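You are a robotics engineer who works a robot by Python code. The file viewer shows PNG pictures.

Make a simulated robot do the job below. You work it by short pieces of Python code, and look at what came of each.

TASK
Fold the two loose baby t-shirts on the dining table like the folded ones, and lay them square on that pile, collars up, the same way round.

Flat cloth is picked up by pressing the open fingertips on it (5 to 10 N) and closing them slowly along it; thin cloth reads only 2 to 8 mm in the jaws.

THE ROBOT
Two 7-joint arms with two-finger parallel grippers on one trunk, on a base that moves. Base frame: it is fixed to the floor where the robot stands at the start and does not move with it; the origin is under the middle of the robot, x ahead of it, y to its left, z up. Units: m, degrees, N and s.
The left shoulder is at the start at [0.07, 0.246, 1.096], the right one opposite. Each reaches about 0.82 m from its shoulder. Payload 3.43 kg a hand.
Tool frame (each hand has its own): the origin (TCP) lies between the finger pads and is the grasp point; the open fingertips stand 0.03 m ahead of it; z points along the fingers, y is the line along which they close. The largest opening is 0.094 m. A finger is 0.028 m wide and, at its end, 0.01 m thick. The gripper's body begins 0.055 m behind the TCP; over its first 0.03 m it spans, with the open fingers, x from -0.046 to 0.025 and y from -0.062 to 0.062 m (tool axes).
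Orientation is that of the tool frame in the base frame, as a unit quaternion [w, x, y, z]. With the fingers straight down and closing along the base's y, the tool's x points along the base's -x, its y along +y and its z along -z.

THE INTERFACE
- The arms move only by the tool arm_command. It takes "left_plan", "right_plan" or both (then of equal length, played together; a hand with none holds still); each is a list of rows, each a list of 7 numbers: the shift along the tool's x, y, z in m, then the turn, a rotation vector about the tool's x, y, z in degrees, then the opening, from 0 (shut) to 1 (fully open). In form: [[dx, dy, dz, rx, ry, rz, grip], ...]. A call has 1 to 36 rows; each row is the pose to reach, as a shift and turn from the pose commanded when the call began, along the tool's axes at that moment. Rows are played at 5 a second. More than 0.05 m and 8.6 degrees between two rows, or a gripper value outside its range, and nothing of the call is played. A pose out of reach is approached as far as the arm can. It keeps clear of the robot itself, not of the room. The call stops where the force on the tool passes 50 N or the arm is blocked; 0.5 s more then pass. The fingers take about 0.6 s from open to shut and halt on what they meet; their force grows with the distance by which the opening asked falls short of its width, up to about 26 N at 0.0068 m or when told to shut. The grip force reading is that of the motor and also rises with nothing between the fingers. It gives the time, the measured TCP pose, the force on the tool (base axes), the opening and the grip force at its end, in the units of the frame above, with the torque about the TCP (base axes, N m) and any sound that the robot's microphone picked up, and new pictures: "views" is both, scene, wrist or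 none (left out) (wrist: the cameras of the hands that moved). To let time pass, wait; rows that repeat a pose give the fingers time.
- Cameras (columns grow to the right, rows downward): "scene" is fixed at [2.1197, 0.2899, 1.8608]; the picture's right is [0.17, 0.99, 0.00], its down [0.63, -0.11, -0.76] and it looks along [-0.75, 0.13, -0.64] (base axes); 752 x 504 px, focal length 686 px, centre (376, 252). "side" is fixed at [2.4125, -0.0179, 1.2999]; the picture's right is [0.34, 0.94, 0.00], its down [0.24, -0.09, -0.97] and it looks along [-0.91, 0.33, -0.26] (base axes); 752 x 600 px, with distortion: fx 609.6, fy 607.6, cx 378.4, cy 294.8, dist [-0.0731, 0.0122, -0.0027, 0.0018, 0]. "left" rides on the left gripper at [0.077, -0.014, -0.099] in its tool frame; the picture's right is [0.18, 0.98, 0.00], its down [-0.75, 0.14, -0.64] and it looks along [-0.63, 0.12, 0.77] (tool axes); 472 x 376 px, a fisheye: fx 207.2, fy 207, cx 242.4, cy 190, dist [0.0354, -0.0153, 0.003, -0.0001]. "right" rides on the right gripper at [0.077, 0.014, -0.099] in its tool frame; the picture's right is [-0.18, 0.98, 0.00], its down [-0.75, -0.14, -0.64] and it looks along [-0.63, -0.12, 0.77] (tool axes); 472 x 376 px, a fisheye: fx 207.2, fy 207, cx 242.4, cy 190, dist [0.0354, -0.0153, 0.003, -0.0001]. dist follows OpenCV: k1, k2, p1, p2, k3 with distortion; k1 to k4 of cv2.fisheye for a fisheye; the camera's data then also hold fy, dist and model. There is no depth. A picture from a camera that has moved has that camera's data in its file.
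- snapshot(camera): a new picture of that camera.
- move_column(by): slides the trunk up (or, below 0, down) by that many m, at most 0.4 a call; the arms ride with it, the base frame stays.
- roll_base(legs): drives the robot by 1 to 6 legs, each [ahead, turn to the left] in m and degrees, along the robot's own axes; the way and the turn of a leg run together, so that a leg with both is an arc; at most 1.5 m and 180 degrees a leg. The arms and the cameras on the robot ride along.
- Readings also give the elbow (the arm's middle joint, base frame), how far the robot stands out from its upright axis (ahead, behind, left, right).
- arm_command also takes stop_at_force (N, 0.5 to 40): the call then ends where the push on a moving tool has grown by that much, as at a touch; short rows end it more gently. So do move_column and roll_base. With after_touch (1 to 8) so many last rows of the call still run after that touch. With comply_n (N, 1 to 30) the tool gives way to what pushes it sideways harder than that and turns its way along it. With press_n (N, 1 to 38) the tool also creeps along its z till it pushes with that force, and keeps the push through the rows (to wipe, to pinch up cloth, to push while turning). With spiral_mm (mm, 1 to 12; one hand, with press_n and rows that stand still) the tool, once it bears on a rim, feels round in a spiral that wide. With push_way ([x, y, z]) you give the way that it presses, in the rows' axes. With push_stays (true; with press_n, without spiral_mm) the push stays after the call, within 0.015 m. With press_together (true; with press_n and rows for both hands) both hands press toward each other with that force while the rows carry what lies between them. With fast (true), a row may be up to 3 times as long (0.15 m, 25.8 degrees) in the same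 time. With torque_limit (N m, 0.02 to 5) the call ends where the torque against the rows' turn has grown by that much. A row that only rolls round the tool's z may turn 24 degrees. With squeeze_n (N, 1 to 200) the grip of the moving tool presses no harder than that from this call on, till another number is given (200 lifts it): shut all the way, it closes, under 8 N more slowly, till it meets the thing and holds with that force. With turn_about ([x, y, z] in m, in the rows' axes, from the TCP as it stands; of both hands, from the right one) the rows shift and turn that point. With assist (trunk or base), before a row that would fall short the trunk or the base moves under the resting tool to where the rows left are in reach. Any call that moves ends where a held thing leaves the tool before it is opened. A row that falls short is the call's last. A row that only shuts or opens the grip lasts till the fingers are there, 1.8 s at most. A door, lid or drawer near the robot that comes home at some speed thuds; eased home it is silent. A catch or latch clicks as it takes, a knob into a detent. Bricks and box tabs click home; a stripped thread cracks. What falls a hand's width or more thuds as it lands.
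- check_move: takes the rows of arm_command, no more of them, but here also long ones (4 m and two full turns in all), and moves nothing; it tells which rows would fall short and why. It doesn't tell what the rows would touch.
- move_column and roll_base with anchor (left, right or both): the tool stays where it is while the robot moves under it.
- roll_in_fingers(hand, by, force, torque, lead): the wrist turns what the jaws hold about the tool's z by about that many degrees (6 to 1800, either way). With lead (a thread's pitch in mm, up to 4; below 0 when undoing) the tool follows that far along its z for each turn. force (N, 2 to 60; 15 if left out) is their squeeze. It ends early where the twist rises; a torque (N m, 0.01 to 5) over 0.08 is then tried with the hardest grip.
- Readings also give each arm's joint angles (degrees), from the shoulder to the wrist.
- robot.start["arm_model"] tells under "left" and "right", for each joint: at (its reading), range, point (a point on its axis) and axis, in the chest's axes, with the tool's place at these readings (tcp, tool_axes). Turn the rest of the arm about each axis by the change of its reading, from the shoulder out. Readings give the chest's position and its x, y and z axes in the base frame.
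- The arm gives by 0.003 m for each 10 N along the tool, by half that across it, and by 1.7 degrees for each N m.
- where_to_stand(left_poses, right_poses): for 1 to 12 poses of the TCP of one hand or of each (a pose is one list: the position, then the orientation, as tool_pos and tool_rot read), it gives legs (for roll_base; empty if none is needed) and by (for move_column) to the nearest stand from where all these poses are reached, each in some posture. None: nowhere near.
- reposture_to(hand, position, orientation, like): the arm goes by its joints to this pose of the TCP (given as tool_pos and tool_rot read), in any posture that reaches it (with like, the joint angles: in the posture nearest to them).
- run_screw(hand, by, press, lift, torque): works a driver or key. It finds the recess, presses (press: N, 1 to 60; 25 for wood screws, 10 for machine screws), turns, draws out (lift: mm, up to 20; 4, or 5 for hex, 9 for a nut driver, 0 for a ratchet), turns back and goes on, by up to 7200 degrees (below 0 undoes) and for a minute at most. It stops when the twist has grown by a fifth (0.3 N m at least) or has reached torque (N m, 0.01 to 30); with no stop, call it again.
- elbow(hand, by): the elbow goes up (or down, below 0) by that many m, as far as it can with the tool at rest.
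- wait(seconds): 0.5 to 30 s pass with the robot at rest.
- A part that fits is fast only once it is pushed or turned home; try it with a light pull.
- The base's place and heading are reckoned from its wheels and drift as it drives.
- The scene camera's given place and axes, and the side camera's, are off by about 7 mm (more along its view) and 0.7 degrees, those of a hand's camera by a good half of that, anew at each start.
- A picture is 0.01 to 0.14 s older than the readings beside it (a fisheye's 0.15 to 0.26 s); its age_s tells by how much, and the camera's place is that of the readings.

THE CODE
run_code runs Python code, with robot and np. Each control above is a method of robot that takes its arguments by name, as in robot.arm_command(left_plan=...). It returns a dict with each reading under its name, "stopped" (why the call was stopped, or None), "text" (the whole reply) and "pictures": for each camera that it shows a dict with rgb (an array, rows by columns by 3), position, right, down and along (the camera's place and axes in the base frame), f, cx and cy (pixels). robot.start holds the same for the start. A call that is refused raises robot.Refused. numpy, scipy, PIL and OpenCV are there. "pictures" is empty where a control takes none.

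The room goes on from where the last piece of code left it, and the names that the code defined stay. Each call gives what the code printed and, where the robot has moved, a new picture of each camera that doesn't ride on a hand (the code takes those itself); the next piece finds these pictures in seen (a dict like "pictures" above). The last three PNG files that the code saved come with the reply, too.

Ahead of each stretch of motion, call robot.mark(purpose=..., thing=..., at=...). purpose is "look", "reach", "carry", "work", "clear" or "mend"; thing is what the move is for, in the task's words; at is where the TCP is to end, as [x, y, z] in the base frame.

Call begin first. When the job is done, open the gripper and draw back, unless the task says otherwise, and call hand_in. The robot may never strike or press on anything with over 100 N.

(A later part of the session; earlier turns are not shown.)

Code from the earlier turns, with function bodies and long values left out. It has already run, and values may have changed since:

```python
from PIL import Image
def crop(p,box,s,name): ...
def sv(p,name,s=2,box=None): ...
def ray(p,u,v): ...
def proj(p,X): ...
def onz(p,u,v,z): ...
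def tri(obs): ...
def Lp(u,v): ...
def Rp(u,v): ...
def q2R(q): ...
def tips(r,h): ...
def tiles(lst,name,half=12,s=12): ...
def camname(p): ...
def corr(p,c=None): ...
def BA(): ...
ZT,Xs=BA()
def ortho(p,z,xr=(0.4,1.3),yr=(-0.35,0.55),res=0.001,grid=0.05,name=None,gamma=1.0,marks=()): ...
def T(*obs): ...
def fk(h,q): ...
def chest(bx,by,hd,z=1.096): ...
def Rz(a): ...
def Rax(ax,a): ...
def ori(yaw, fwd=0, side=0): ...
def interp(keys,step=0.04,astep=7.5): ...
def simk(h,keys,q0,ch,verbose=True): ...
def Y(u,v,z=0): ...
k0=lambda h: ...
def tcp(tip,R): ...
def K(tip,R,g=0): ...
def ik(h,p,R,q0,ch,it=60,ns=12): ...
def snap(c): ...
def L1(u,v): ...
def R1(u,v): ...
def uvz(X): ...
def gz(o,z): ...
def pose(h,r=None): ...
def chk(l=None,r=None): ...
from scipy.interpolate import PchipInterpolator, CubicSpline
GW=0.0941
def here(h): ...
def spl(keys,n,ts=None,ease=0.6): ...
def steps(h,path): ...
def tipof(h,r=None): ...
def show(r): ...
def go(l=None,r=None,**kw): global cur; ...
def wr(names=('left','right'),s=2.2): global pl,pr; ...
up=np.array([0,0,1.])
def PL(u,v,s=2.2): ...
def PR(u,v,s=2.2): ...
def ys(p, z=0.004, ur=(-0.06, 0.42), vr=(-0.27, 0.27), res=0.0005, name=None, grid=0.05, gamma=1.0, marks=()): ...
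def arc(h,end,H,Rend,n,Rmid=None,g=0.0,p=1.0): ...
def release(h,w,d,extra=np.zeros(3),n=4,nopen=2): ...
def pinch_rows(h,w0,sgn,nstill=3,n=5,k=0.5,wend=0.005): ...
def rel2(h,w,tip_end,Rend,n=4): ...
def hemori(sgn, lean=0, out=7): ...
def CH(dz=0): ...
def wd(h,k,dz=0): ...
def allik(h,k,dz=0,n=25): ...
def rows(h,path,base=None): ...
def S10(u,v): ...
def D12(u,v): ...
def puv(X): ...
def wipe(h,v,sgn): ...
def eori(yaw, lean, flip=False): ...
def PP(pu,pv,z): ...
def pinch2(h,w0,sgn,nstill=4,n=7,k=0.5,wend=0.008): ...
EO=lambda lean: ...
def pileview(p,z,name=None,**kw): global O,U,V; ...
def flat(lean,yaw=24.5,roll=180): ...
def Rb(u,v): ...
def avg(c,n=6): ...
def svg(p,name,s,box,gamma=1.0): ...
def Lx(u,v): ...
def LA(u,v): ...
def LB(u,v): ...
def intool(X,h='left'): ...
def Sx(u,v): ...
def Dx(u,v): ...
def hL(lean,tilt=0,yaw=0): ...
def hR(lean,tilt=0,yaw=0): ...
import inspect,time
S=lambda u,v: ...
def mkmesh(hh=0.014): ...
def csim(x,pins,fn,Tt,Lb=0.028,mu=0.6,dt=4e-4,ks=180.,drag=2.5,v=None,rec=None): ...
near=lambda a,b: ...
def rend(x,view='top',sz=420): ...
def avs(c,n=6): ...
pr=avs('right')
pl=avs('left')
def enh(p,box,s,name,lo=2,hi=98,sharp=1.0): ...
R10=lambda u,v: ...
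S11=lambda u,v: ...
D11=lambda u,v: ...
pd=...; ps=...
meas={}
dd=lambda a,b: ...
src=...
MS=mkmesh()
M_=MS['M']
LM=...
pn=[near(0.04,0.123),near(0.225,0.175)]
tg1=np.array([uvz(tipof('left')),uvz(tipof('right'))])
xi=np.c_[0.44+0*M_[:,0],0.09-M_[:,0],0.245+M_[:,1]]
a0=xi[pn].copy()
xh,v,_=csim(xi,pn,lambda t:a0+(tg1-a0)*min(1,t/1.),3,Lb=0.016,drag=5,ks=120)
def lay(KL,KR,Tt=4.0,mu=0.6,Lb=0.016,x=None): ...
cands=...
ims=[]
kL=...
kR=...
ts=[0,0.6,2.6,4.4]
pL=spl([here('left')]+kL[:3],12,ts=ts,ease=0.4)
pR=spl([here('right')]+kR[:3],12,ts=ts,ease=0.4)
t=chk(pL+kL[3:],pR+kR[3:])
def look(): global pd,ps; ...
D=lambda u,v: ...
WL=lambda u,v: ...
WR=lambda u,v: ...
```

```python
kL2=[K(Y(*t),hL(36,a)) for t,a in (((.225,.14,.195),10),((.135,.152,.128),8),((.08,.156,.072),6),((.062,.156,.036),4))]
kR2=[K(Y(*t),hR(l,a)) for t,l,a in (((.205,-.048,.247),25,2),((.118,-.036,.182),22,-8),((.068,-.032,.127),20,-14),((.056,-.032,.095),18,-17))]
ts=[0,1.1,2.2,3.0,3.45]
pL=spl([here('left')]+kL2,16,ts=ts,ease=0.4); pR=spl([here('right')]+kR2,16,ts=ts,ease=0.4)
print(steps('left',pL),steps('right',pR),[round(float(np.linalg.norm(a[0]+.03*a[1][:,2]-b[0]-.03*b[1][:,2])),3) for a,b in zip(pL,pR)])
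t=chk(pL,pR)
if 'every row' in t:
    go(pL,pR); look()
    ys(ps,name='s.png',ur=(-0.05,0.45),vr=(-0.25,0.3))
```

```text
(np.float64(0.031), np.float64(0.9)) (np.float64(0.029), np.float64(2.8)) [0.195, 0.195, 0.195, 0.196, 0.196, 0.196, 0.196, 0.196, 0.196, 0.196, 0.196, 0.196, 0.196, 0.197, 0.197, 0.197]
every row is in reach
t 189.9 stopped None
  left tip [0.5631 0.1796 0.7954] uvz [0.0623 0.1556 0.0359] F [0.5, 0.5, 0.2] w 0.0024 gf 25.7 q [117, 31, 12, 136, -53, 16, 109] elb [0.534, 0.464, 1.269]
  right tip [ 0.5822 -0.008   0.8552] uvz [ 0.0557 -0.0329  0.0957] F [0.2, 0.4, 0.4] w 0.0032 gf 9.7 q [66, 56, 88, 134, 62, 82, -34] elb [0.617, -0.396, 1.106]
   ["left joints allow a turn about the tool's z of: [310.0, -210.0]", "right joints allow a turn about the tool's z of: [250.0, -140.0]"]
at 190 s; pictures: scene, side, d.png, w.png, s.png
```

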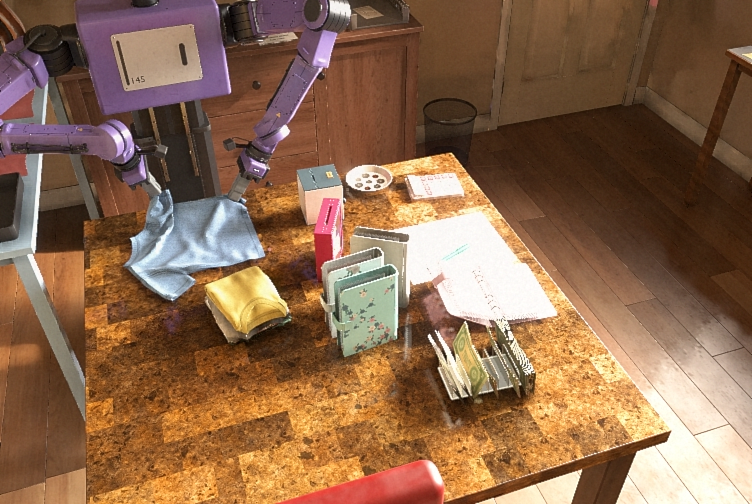

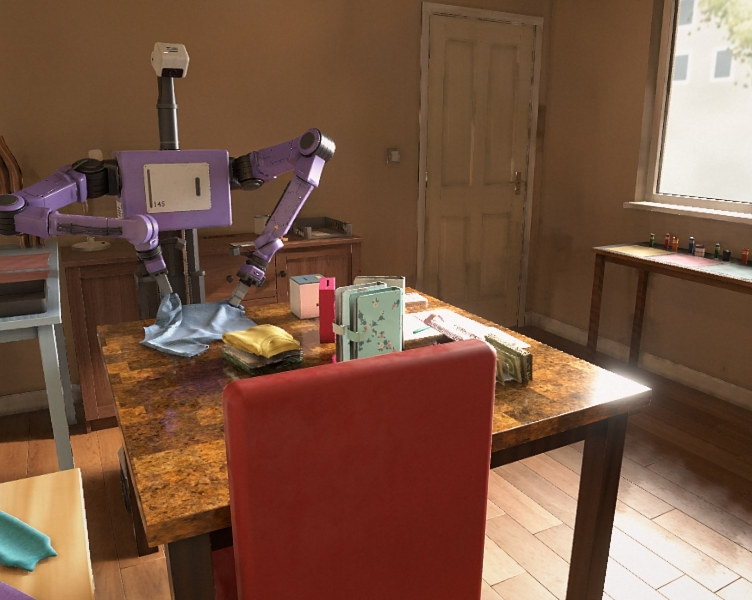

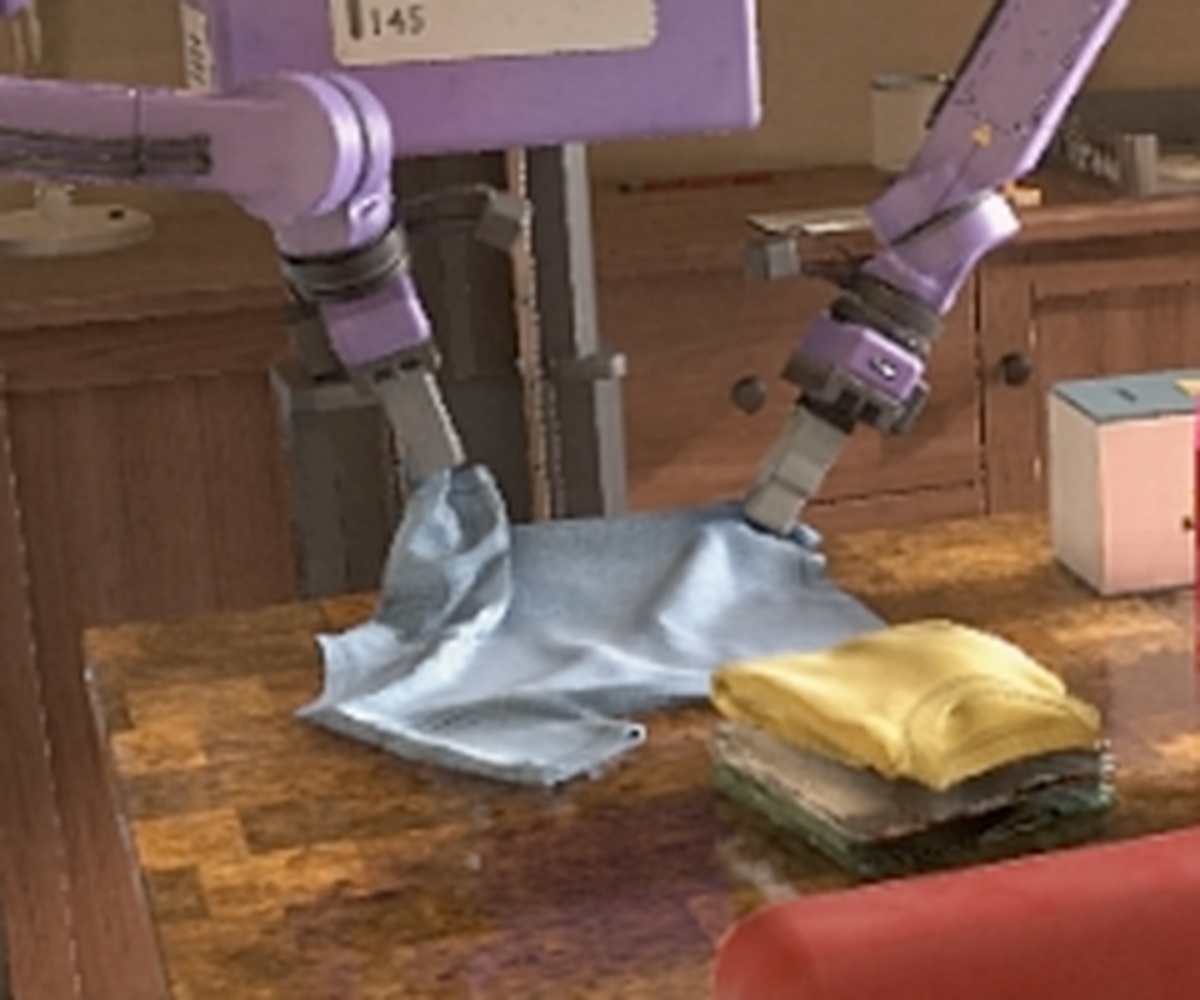

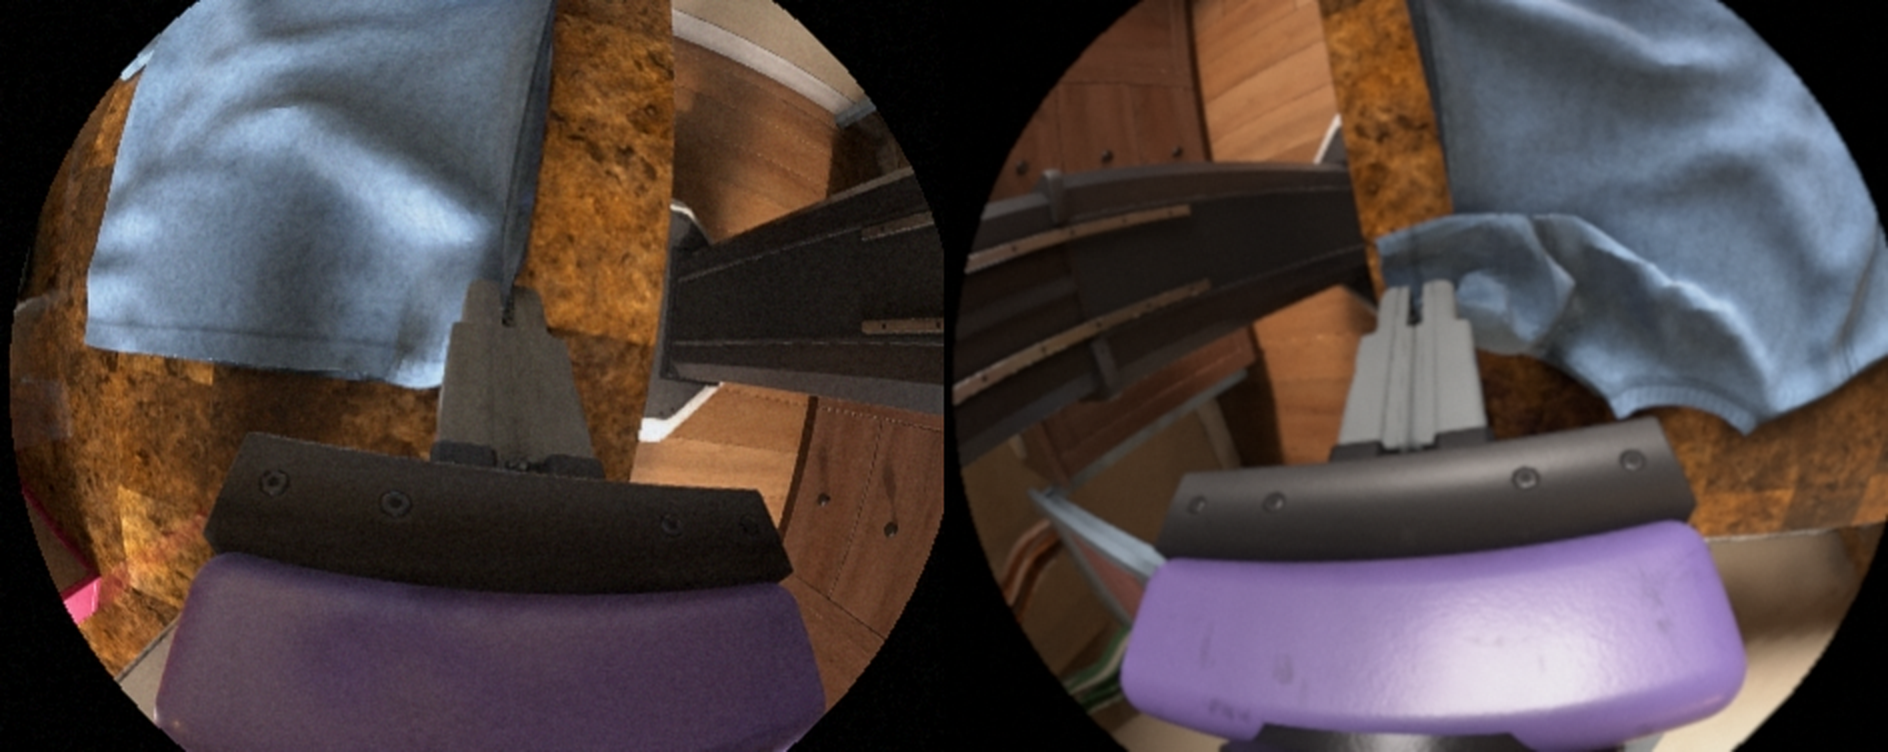

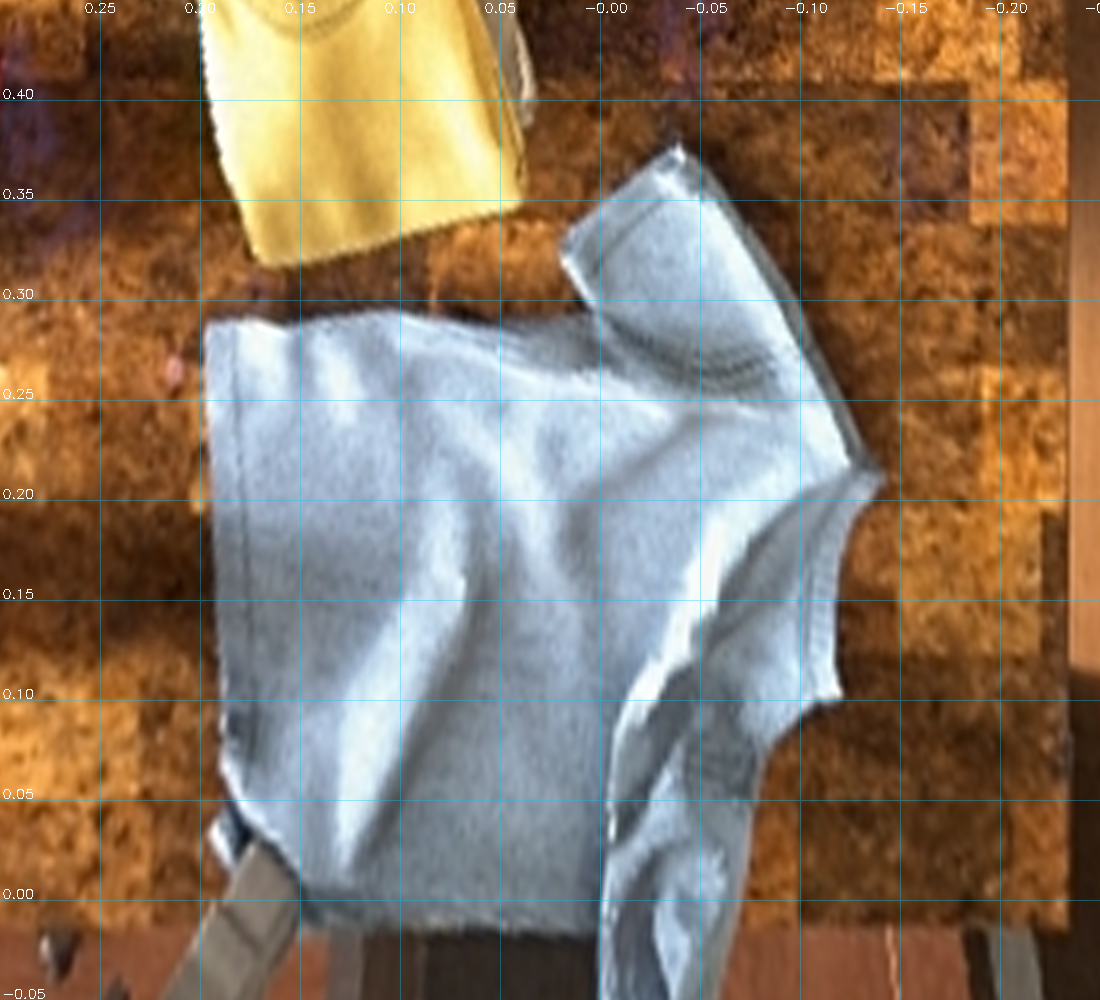

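```python
ps=avg('scene',4); pd=avg('side',4); pl=avg('left',4); pr=avg('right',4)
enh(ps,(110,175,280,315),8,'s.png',sharp=0.4,lo=1,hi=99.5)
enh(pd,(130,280,280,365),9,'d.png',sharp=0.4,lo=1,hi=99.5)
enh(pr,(200,0,472,240),4.5,'r.png',sharp=0.6,lo=1,hi=99.5);
```

```text
at 190 s; pictures: s.png, d.png, r.png
```

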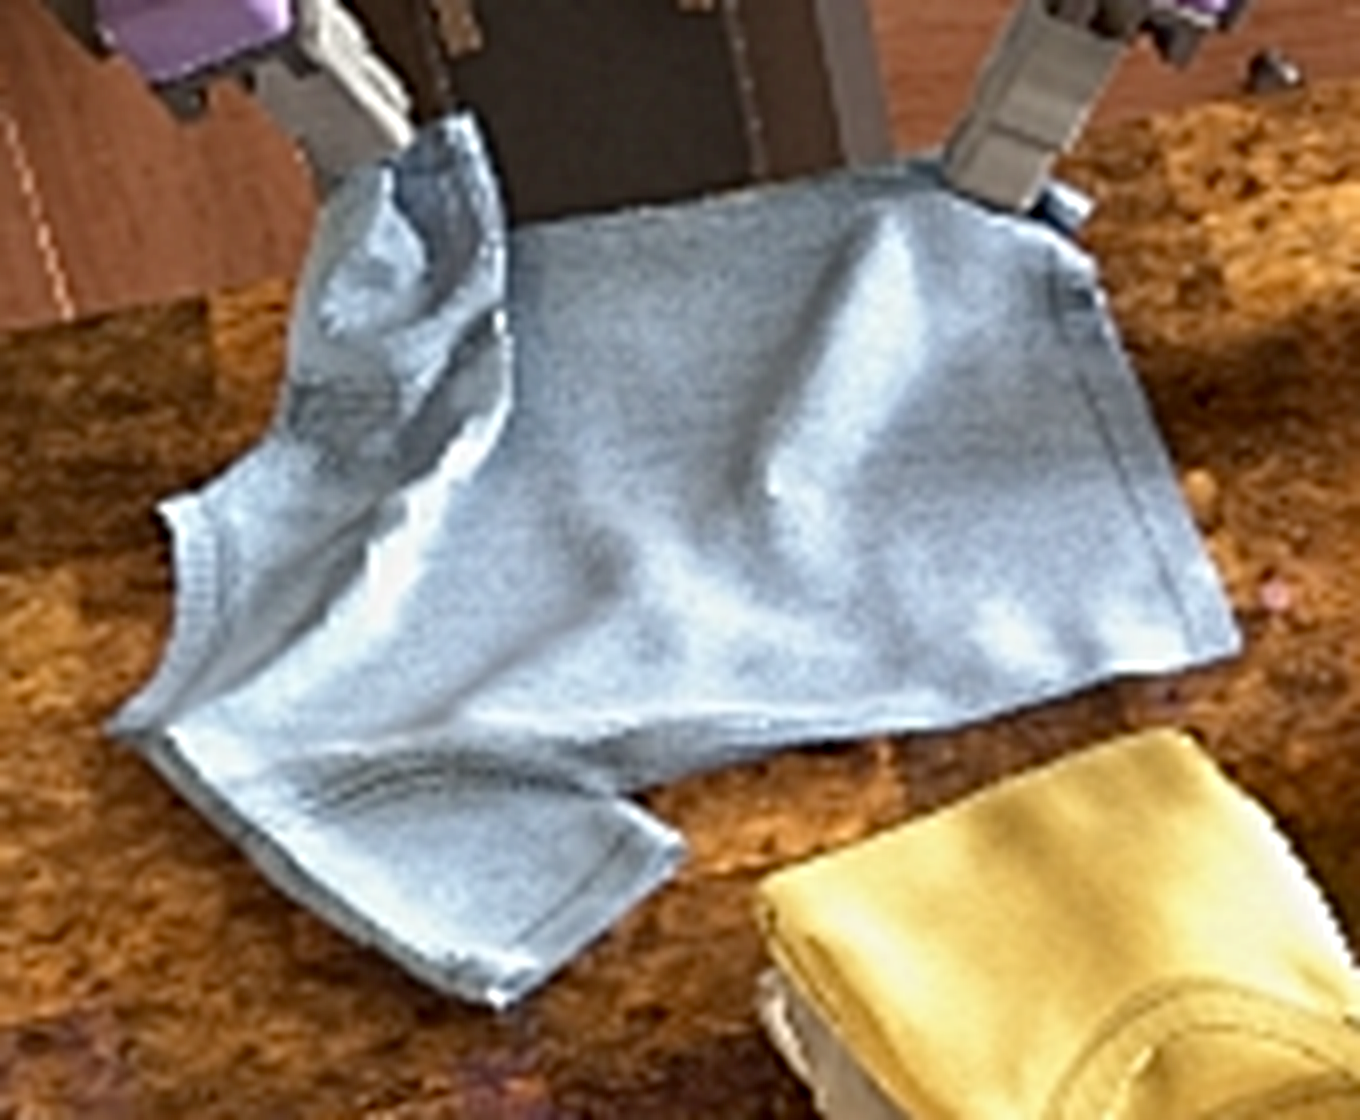

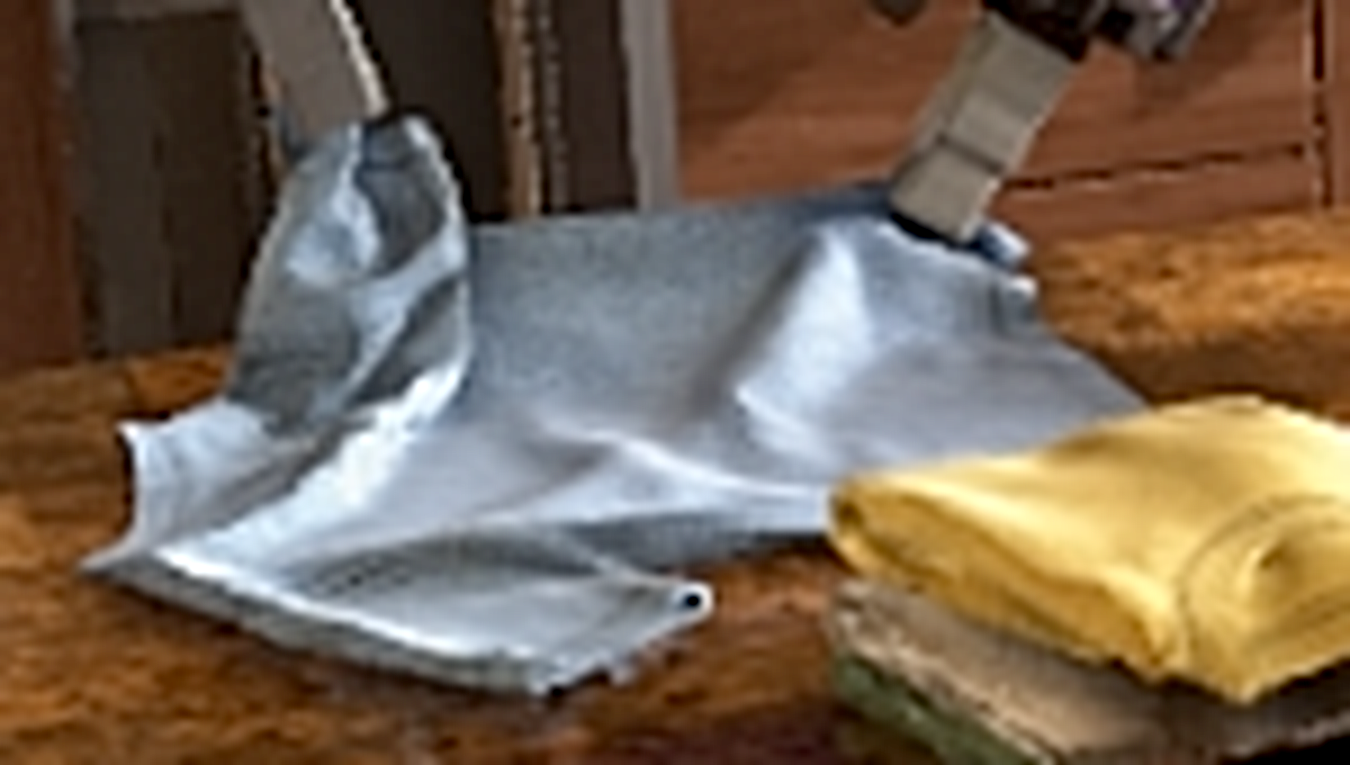

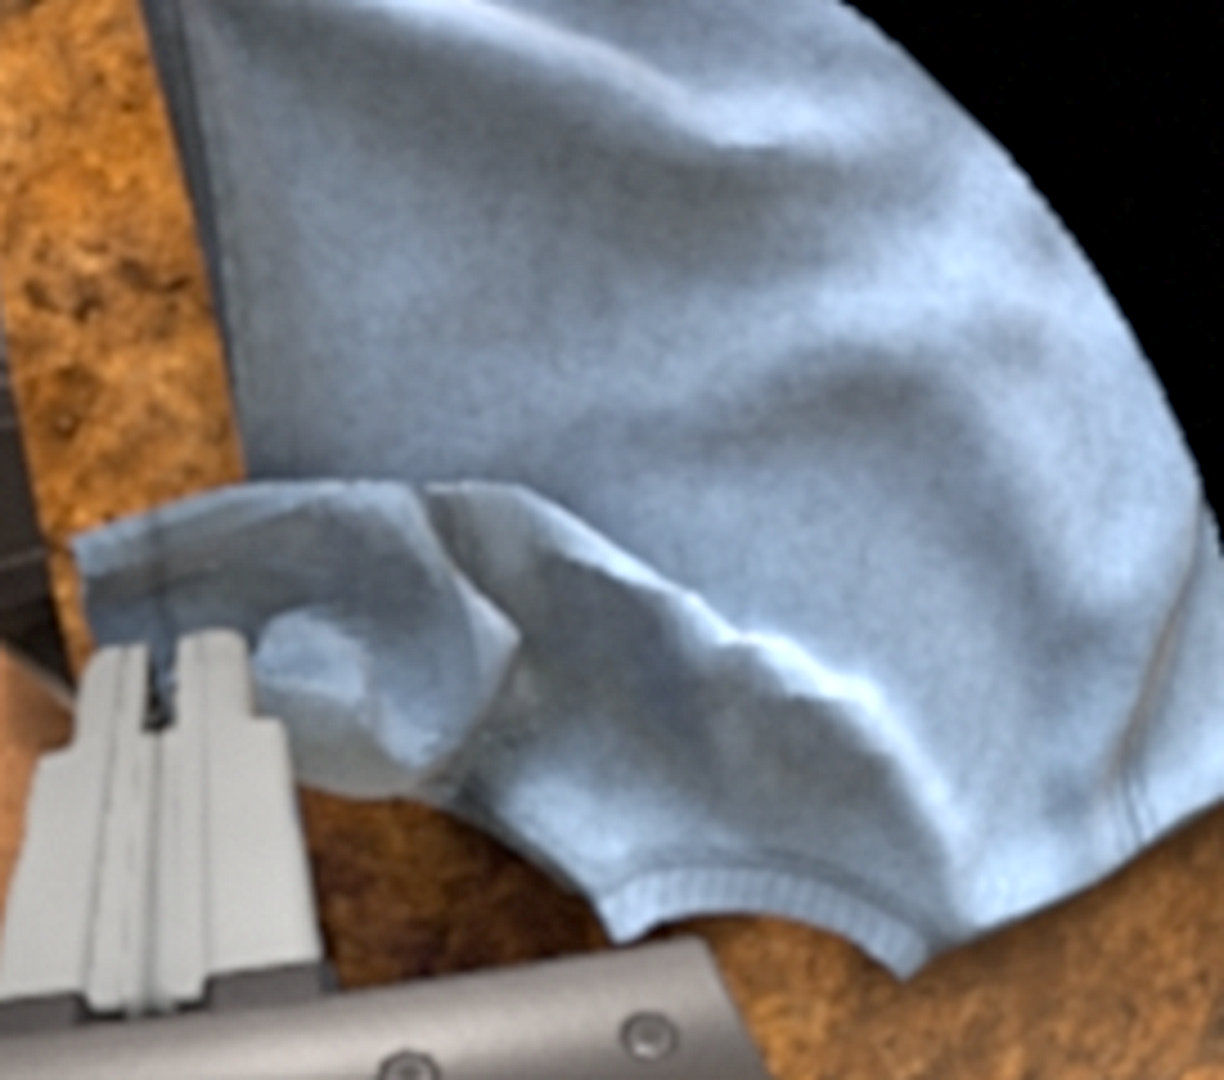

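```python
S8=lambda u,v:(ps,110+u/8,175+v/8); D9=lambda u,v:(pd,130+u/9,280+v/9); R45=lambda u,v:(pr,200+u/4.5,v/4.5)
meas={}
for n,o in {'collarA':(S8(160,508),D9(120,425),R45(618,942)),'collarB':(S8(107,732),D9(82,568),R45(905,980)),'cuffBtop':(S8(500,1005),D9(535,692)),'cuffBbot':(S8(685,850),D9(712,597)),'pitB':(S8(620,795),D9(625,575)),
 'cuffAbot':(S8(468,113),D9(410,118),R45(75,540)),'ridge1':(S8(510,405),D9(468,350),R45(525,488)),'ridge2':(S8(375,555),D9(345,455),R45(745,632)),'bump':(S8(770,485),D9(737,398),R45(735,148)),'shA':(S8(285,410),D9(232,388),R45(440,790)),
 'seamAvis':(S8(510,228),D9(470,226),R45(245,470)),'hemB':(S8(1240,650),WL(86,345)),'hemmid':(S8(1098,285),D9(1033,290),WL(410,386)),'hemA':(S8(1090,205),D9(1030,250)),'shB':(S8(290,830),R45(1140,848)),'bump2':(S8(640,545),D9(615,440))}.items():
    r=T(*o); meas[n]=uvz(r[0]); print(n,meas[n],r[1])
```

```text
collarA [ 0.1286 -0.1173  0.0215] [0.0008, 0.0004, 0.001]
collarB [ 0.2155 -0.1411  0.0049] [0.0011, 0.0003, 0.001]
cuffBtop [ 0.3743 -0.0391  0.0017] [0.0004, 0.0004]
cuffBbot [0.3295 0.0209 0.0065] [0.0007, 0.0007]
pitB [0.2946 0.0041 0.0046] [0.0005, 0.0005]
cuffAbot [ 0.0351 -0.0023  0.0862] [0.0024, 0.0045, 0.0026]
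ridge1 [ 0.1126 -0.0058  0.0256] [0.0012, 0.0014, 0.0015]
ridge2 [ 0.161  -0.0507  0.0107] [0.0051, 0.0042, 0.0093]
bump [0.1712 0.0678 0.0164] [0.0007, 0.0015, 0.0011]
shA [ 0.0841 -0.0767  0.0167] [0.0019, 0.0015, 0.0015]
seamAvis [0.0592 0.0059 0.0545] [0.0016, 0.001, 0.0012]
hemB [0.2946 0.195  0.0094] [0.001, 0.001]
hemmid [0.0908 0.1869 0.0138] [0.0027, 0.0022, 0.0012]
hemA [0.0599 0.1934 0.0218] [0.0008, 0.0008]
shB [ 0.2835 -0.095   0.0103] [0.0041, 0.0041]
bump2 [0.1837 0.0247 0.0119] [0.0002, 0.0002]
at 190 s; pictures: none, as the robot has not moved
```

```python
fL=[K(Y(*t),hL(l,a)) for t,l,a in (((.088,.156,.040),32,-12),((.116,.157,.034),27,-29),((.136,.157,.022),23,-42))]
fR=[K(Y(*t),hR(l,a)) for t,l,a in (((.108,-.036,.092),17,-25),((.162,-.038,.064),16,-33),((.197,-.039,.028),15,-40))]
ts=[0,1,2,3]
pL=spl([here('left')]+fL,14,ts=ts,ease=0.5); pR=spl([here('right')]+fR,14,ts=ts,ease=0.5)
print(steps('left',pL),steps('right',pR),[round(float(np.linalg.norm(a[0]+.03*a[1][:,2]-b[0]-.03*b[1][:,2])),3) for a,b in zip(pL,pR)])
t=chk(pL,pR)
def look2():
    global ps,pd,pl,pr
    ps=avg('scene',3); pd=avg('side',3); pl=avg('left',3); pr=avg('right',3)
    enh(ps,(110,175,280,315),8,'s.png',sharp=0.4,lo=1,hi=99.5); enh(pd,(130,280,280,365),9,'d.png',sharp=0.4,lo=1,hi=99.5)
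    Image.fromarray(np.hstack([pl['rgb'],pr['rgb']])).resize((1888,752),Image.LANCZOS).save('w.png')
if 'every row' in t:
    robot.mark(purpose='work',thing='blue t-shirt: fold the first side and sleeve in',at=fR[-1][0].tolist())
    go(pL,pR); look2()
```

```text
(np.float64(0.012), np.float64(5.6)) (np.float64(0.022), np.float64(2.6)) [0.198, 0.198, 0.198, 0.199, 0.2, 0.201, 0.201, 0.202, 0.203, 0.204, 0.204, 0.205, 0.205, 0.205]
every row is in reach
t 193.4 stopped None
  left tip [0.636  0.191  0.7816] uvz [0.1361 0.157  0.0221] F [-2.6, 0.1, -0.2] w 0.0024 gf 26.1 q [95, 24, 38, 86, -2, -73, 134] elb [0.577, 0.429, 1.18]
  right tip [0.7227 0.0048 0.7877] uvz [ 0.1967 -0.0392  0.0282] F [-0.4, 0.2, 0.4] w 0.0032 gf 9.8 q [68, 30, 84, 73, 83, 104, -77] elb [0.674, -0.278, 1.078]
   ["left joints allow a turn about the tool's z of: [360.0, -70.0]", "right joints allow a turn about the tool's z of: [250.0, -90.0]"]
at 193 s; pictures: scene, side, s.png, d.png, w.png
```

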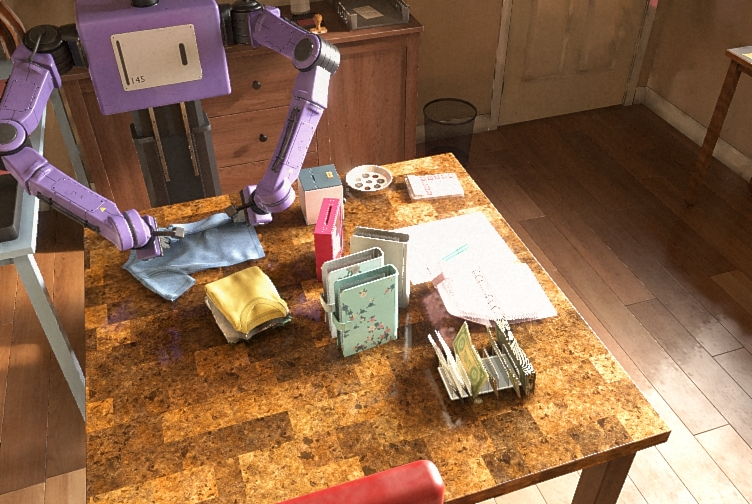

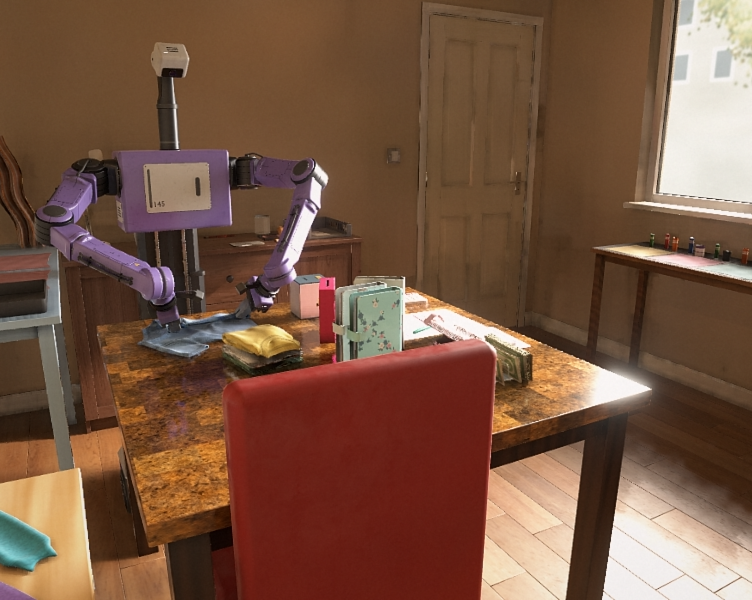

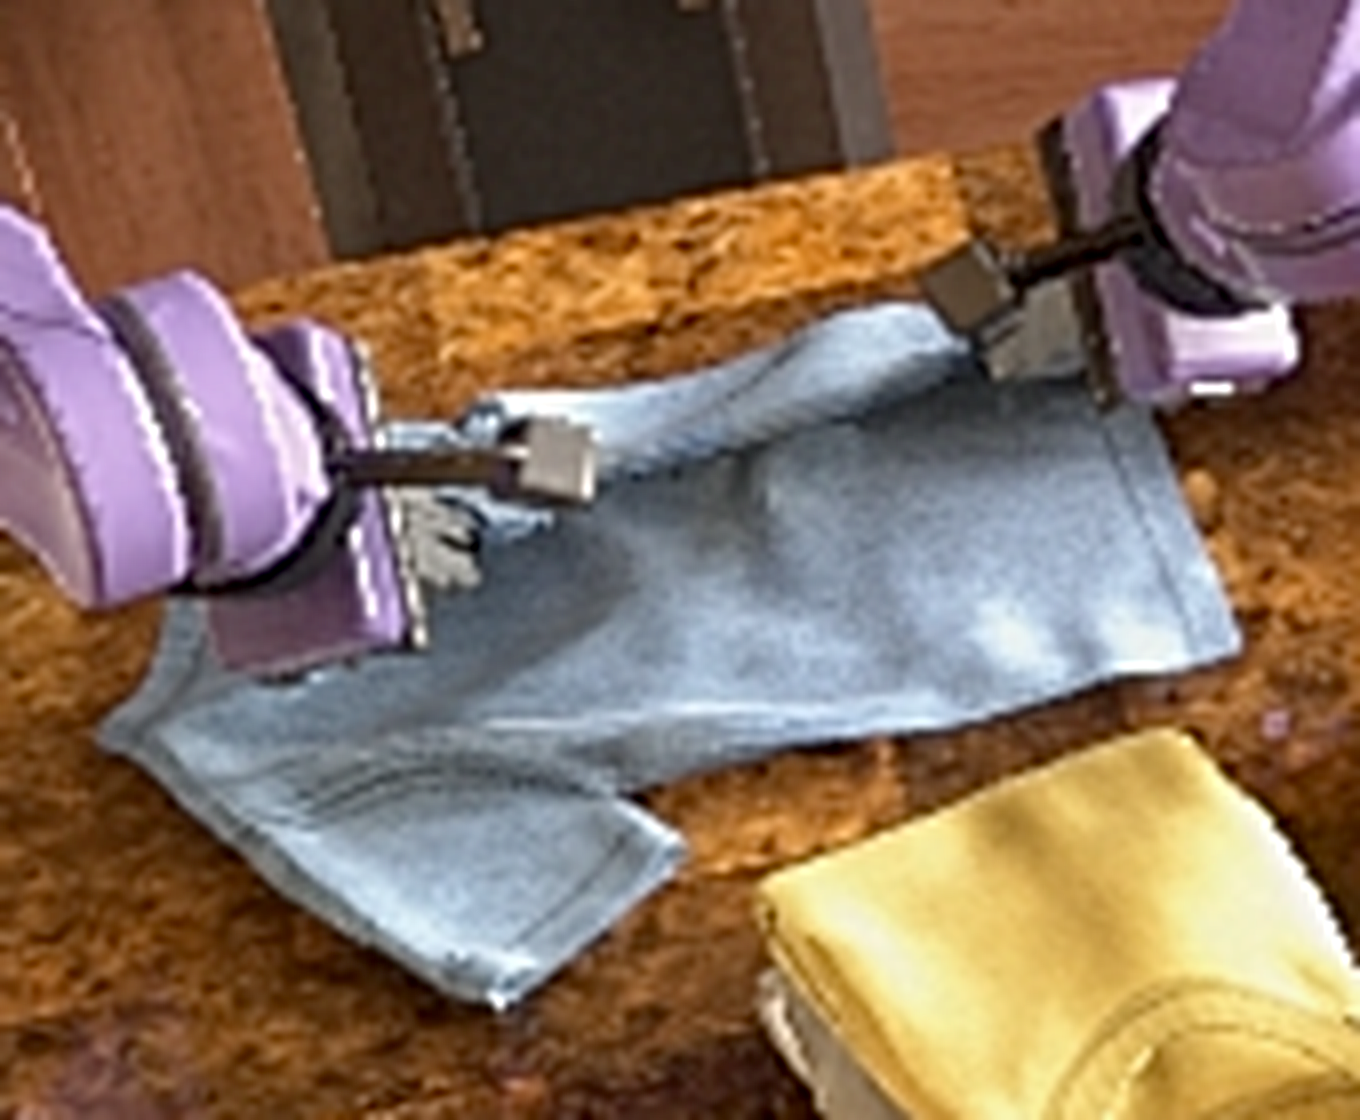

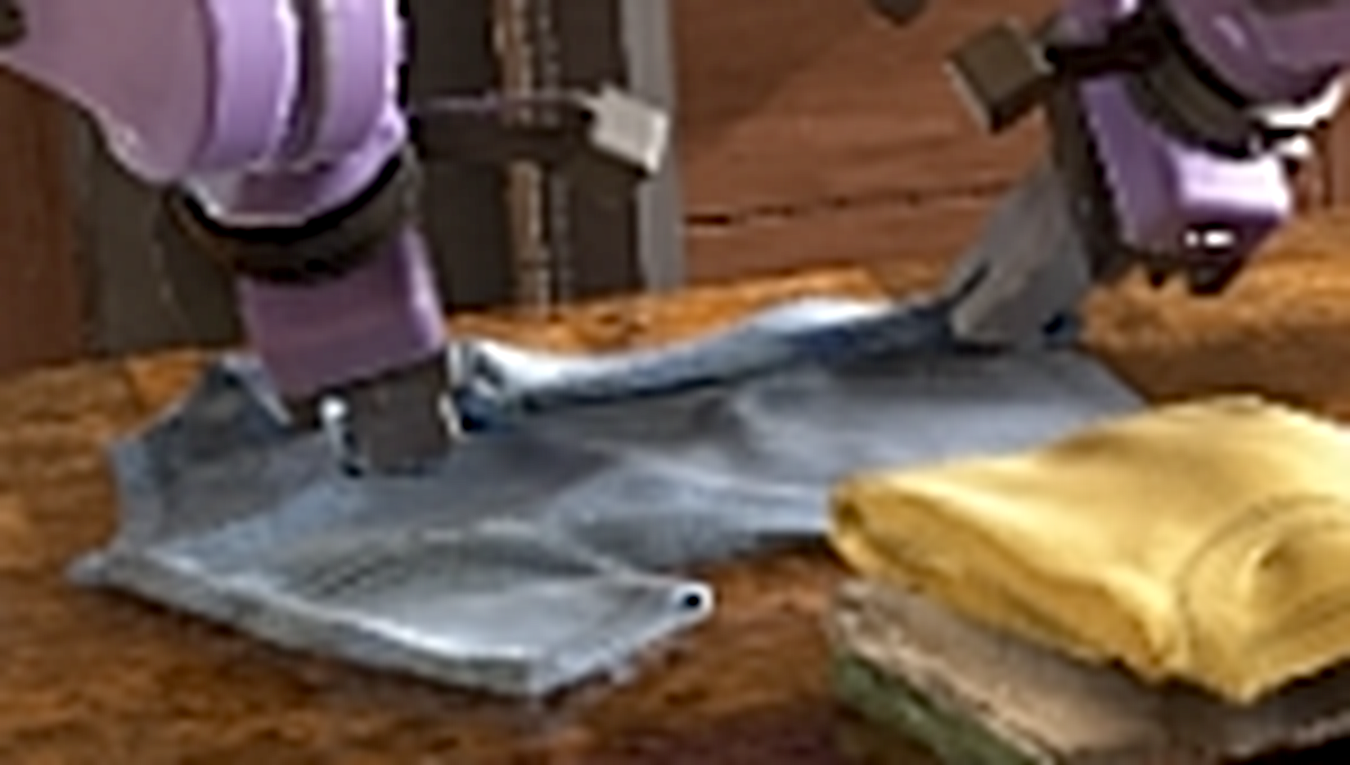

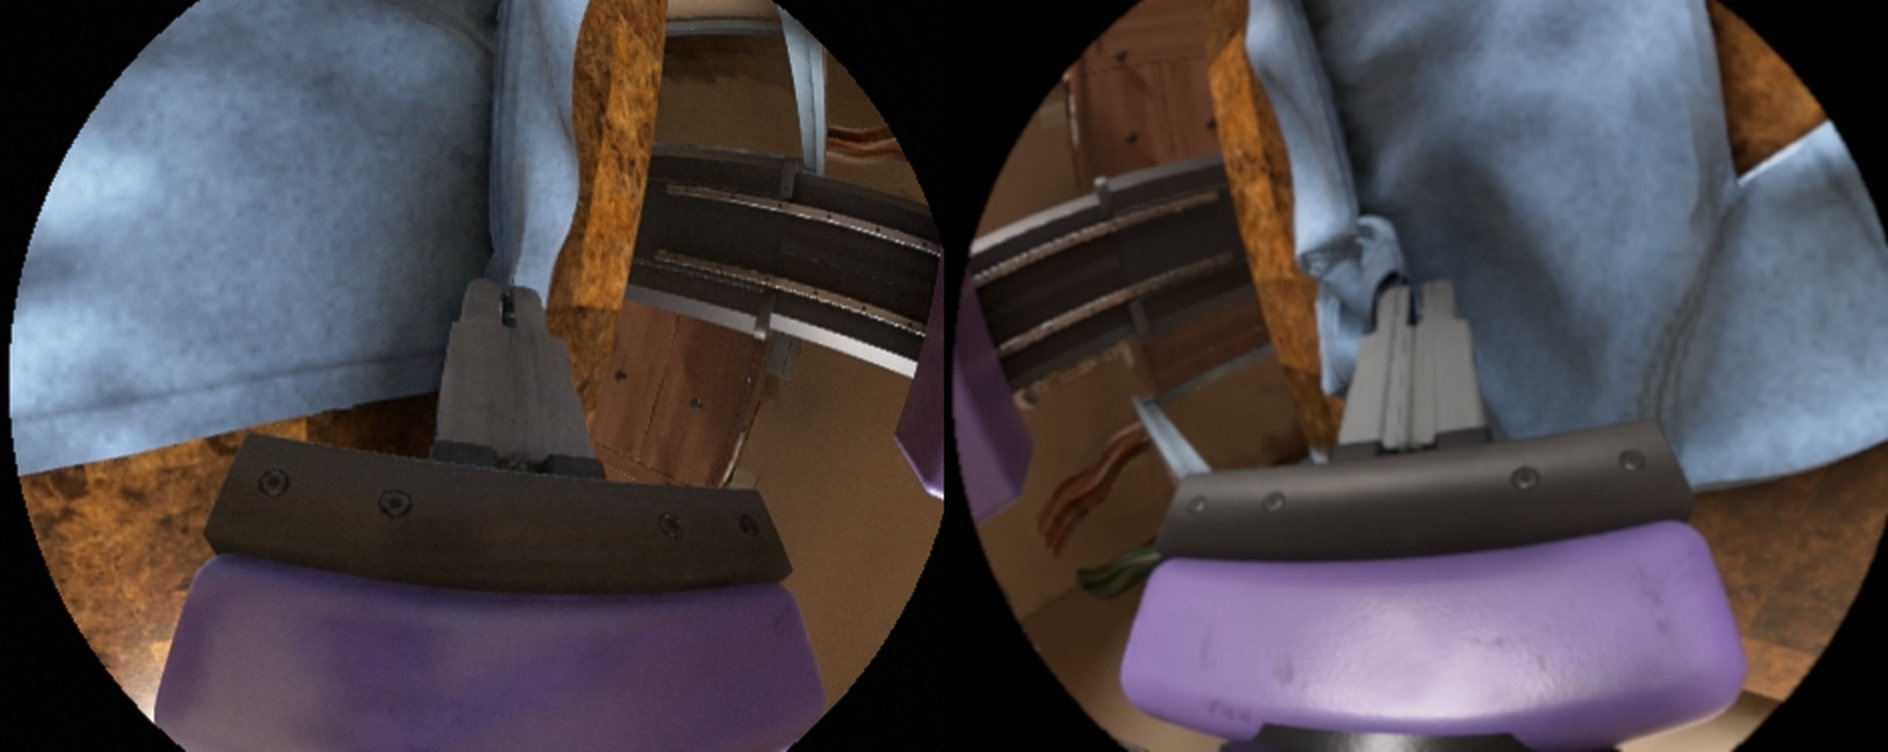

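```python
a=ys(pr,z=0.018,ur=(0.03,0.33),vr=(-0.18,0.23)); b=ys(pl,z=0.018,ur=(0.03,0.33),vr=(-0.18,0.23)); c=ys(ps,z=0.018,ur=(0.03,0.33),vr=(-0.18,0.23))
Image.fromarray(np.vstack([np.hstack([a,b]),np.hstack([c,ys(pd,z=0.018,ur=(0.03,0.33),vr=(-0.18,0.23))])])).save('m.png')
enh(pr,(150,60,290,240),6,'r.png',sharp=0.6,lo=1,hi=99.5);
print(uvz(pr['position']),uvz(pl['position']))
```

```text
[0.3007 0.0016 0.1294] [0.2472 0.1363 0.1229]
at 193 s; pictures: m.png, r.png
```

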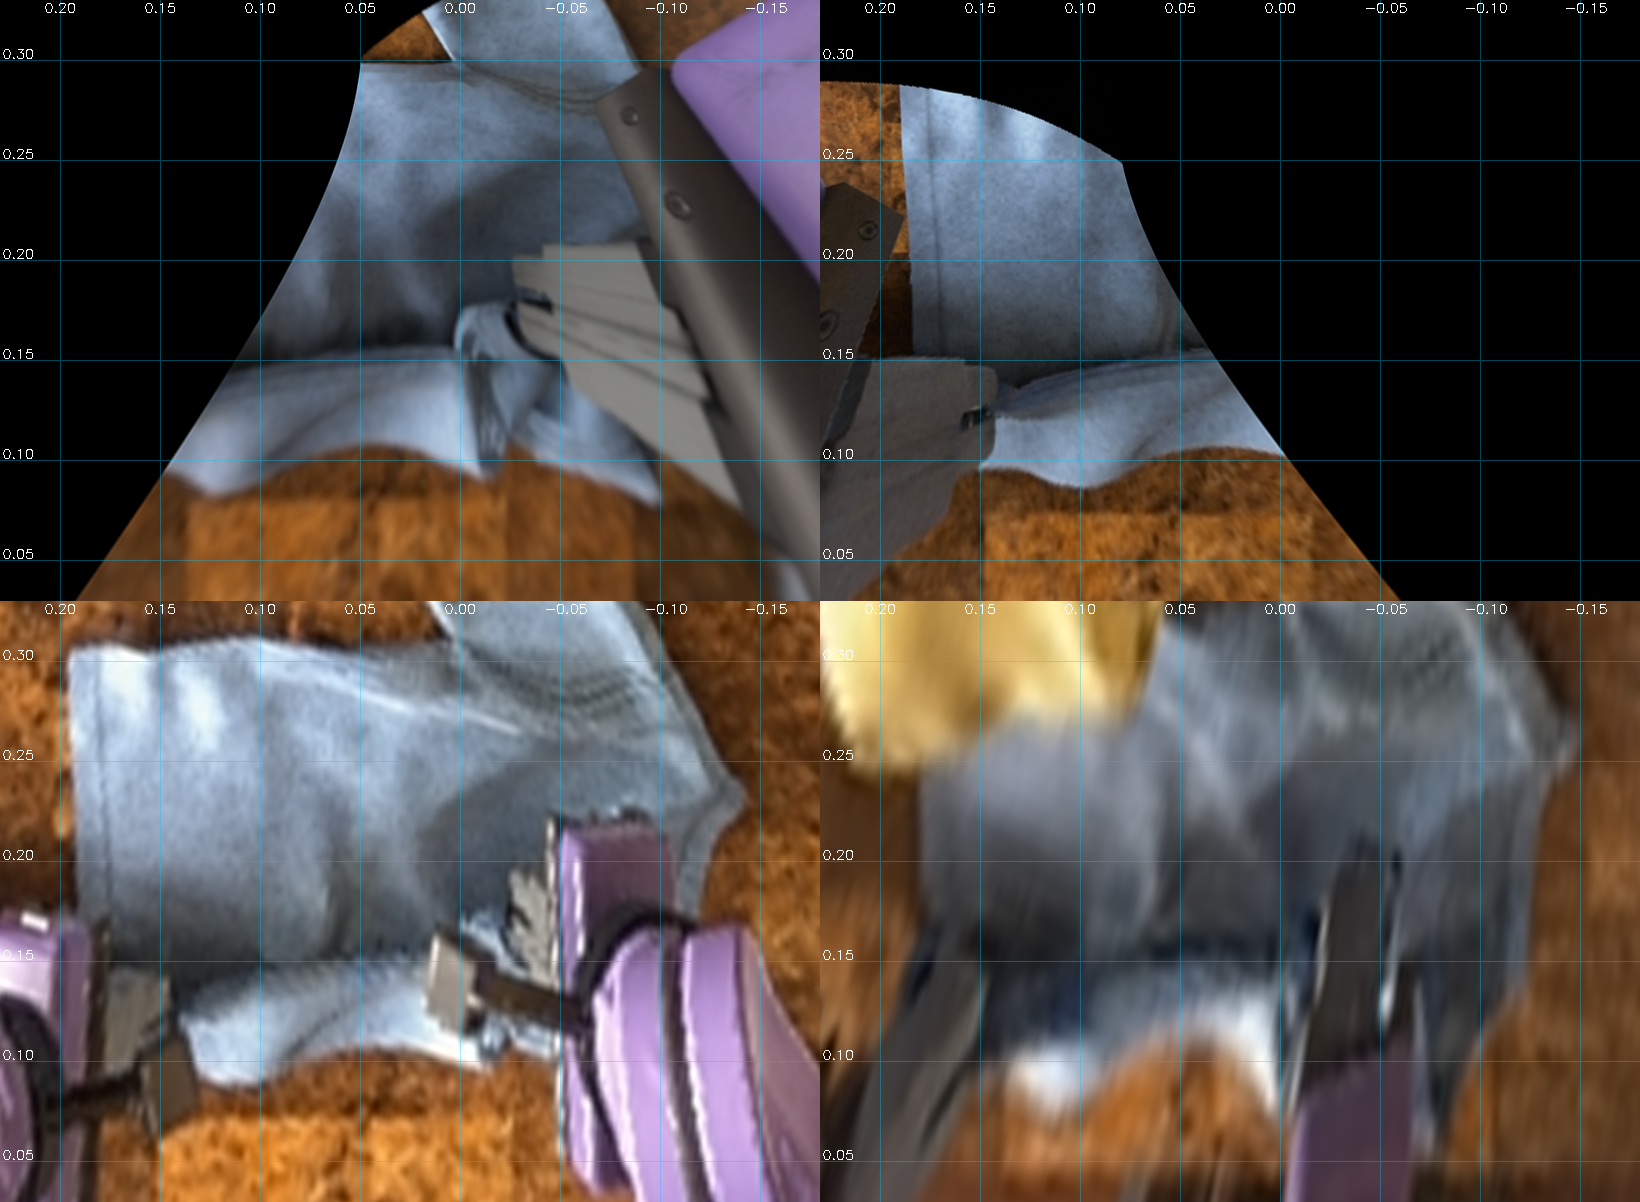

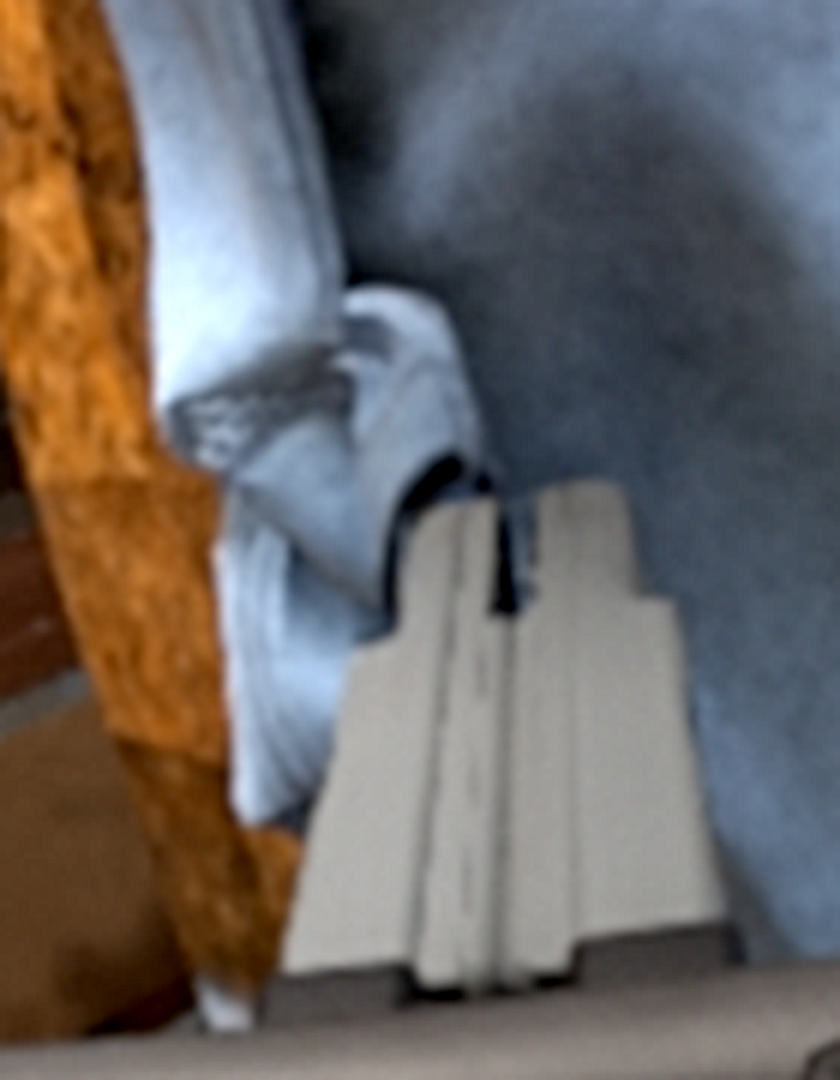

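```python
def relpath(h,w,d,endtip,Rend,wend,n=9):
    p,R=pose(h); g=w/GW; t0=tipof(h)
    k1=(p-R[:,2]*d+up*0.004,R,g)
    return [(p,R,g*0.6),(p,R,g),(p,R,g)]+spl([(p,R,g),k1,K(endtip,Rend,wend/GW)],n,ts=[0,1,3.2],ease=0.4)
pL=relpath('left',0.02,0.028,Y(0.262,0.160,0.075),hL(4,-8),0.032,n=10)
pR=relpath('right',0.02,0.03,Y(0.255,-0.055,0.095),hR(4,-8,8),0.032,n=10)
print(steps('left',pL),steps('right',pR))
t=chk(pL,pR)
if 'every row' in t:
    robot.mark(purpose='clear',thing='blue t-shirt: let go of the folded side',at=pR[-1][0].tolist())
    go(pL,pR); look2()
```

```text
(np.float64(0.02), np.float64(7.8)) (np.float64(0.012), np.float64(7.2))
every row is in reach
t 201.8 stopped None
  left tip [0.7598 0.2118 0.8342] uvz [0.2615 0.1608 0.0747] F [-0.5, 0.2, -0.2] w 0.0325 gf 0.0 q [115, 12, 33, 91, -28, -55, 145] elb [0.585, 0.371, 1.28]
  right tip [ 0.7826 -0.0022  0.854 ] uvz [ 0.2551 -0.0543  0.0945] F [0.0, 0.3, 0.1] w 0.0325 gf 0.0 q [83, 36, 81, 96, 63, 95, -65] elb [0.682, -0.307, 1.146]
   ["left joints allow a turn about the tool's z of: [350.0, -70.0]", "right joints allow a turn about the tool's z of: [290.0, -110.0]"]
at 202 s; pictures: scene, side, s.png, d.png, w.png
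```

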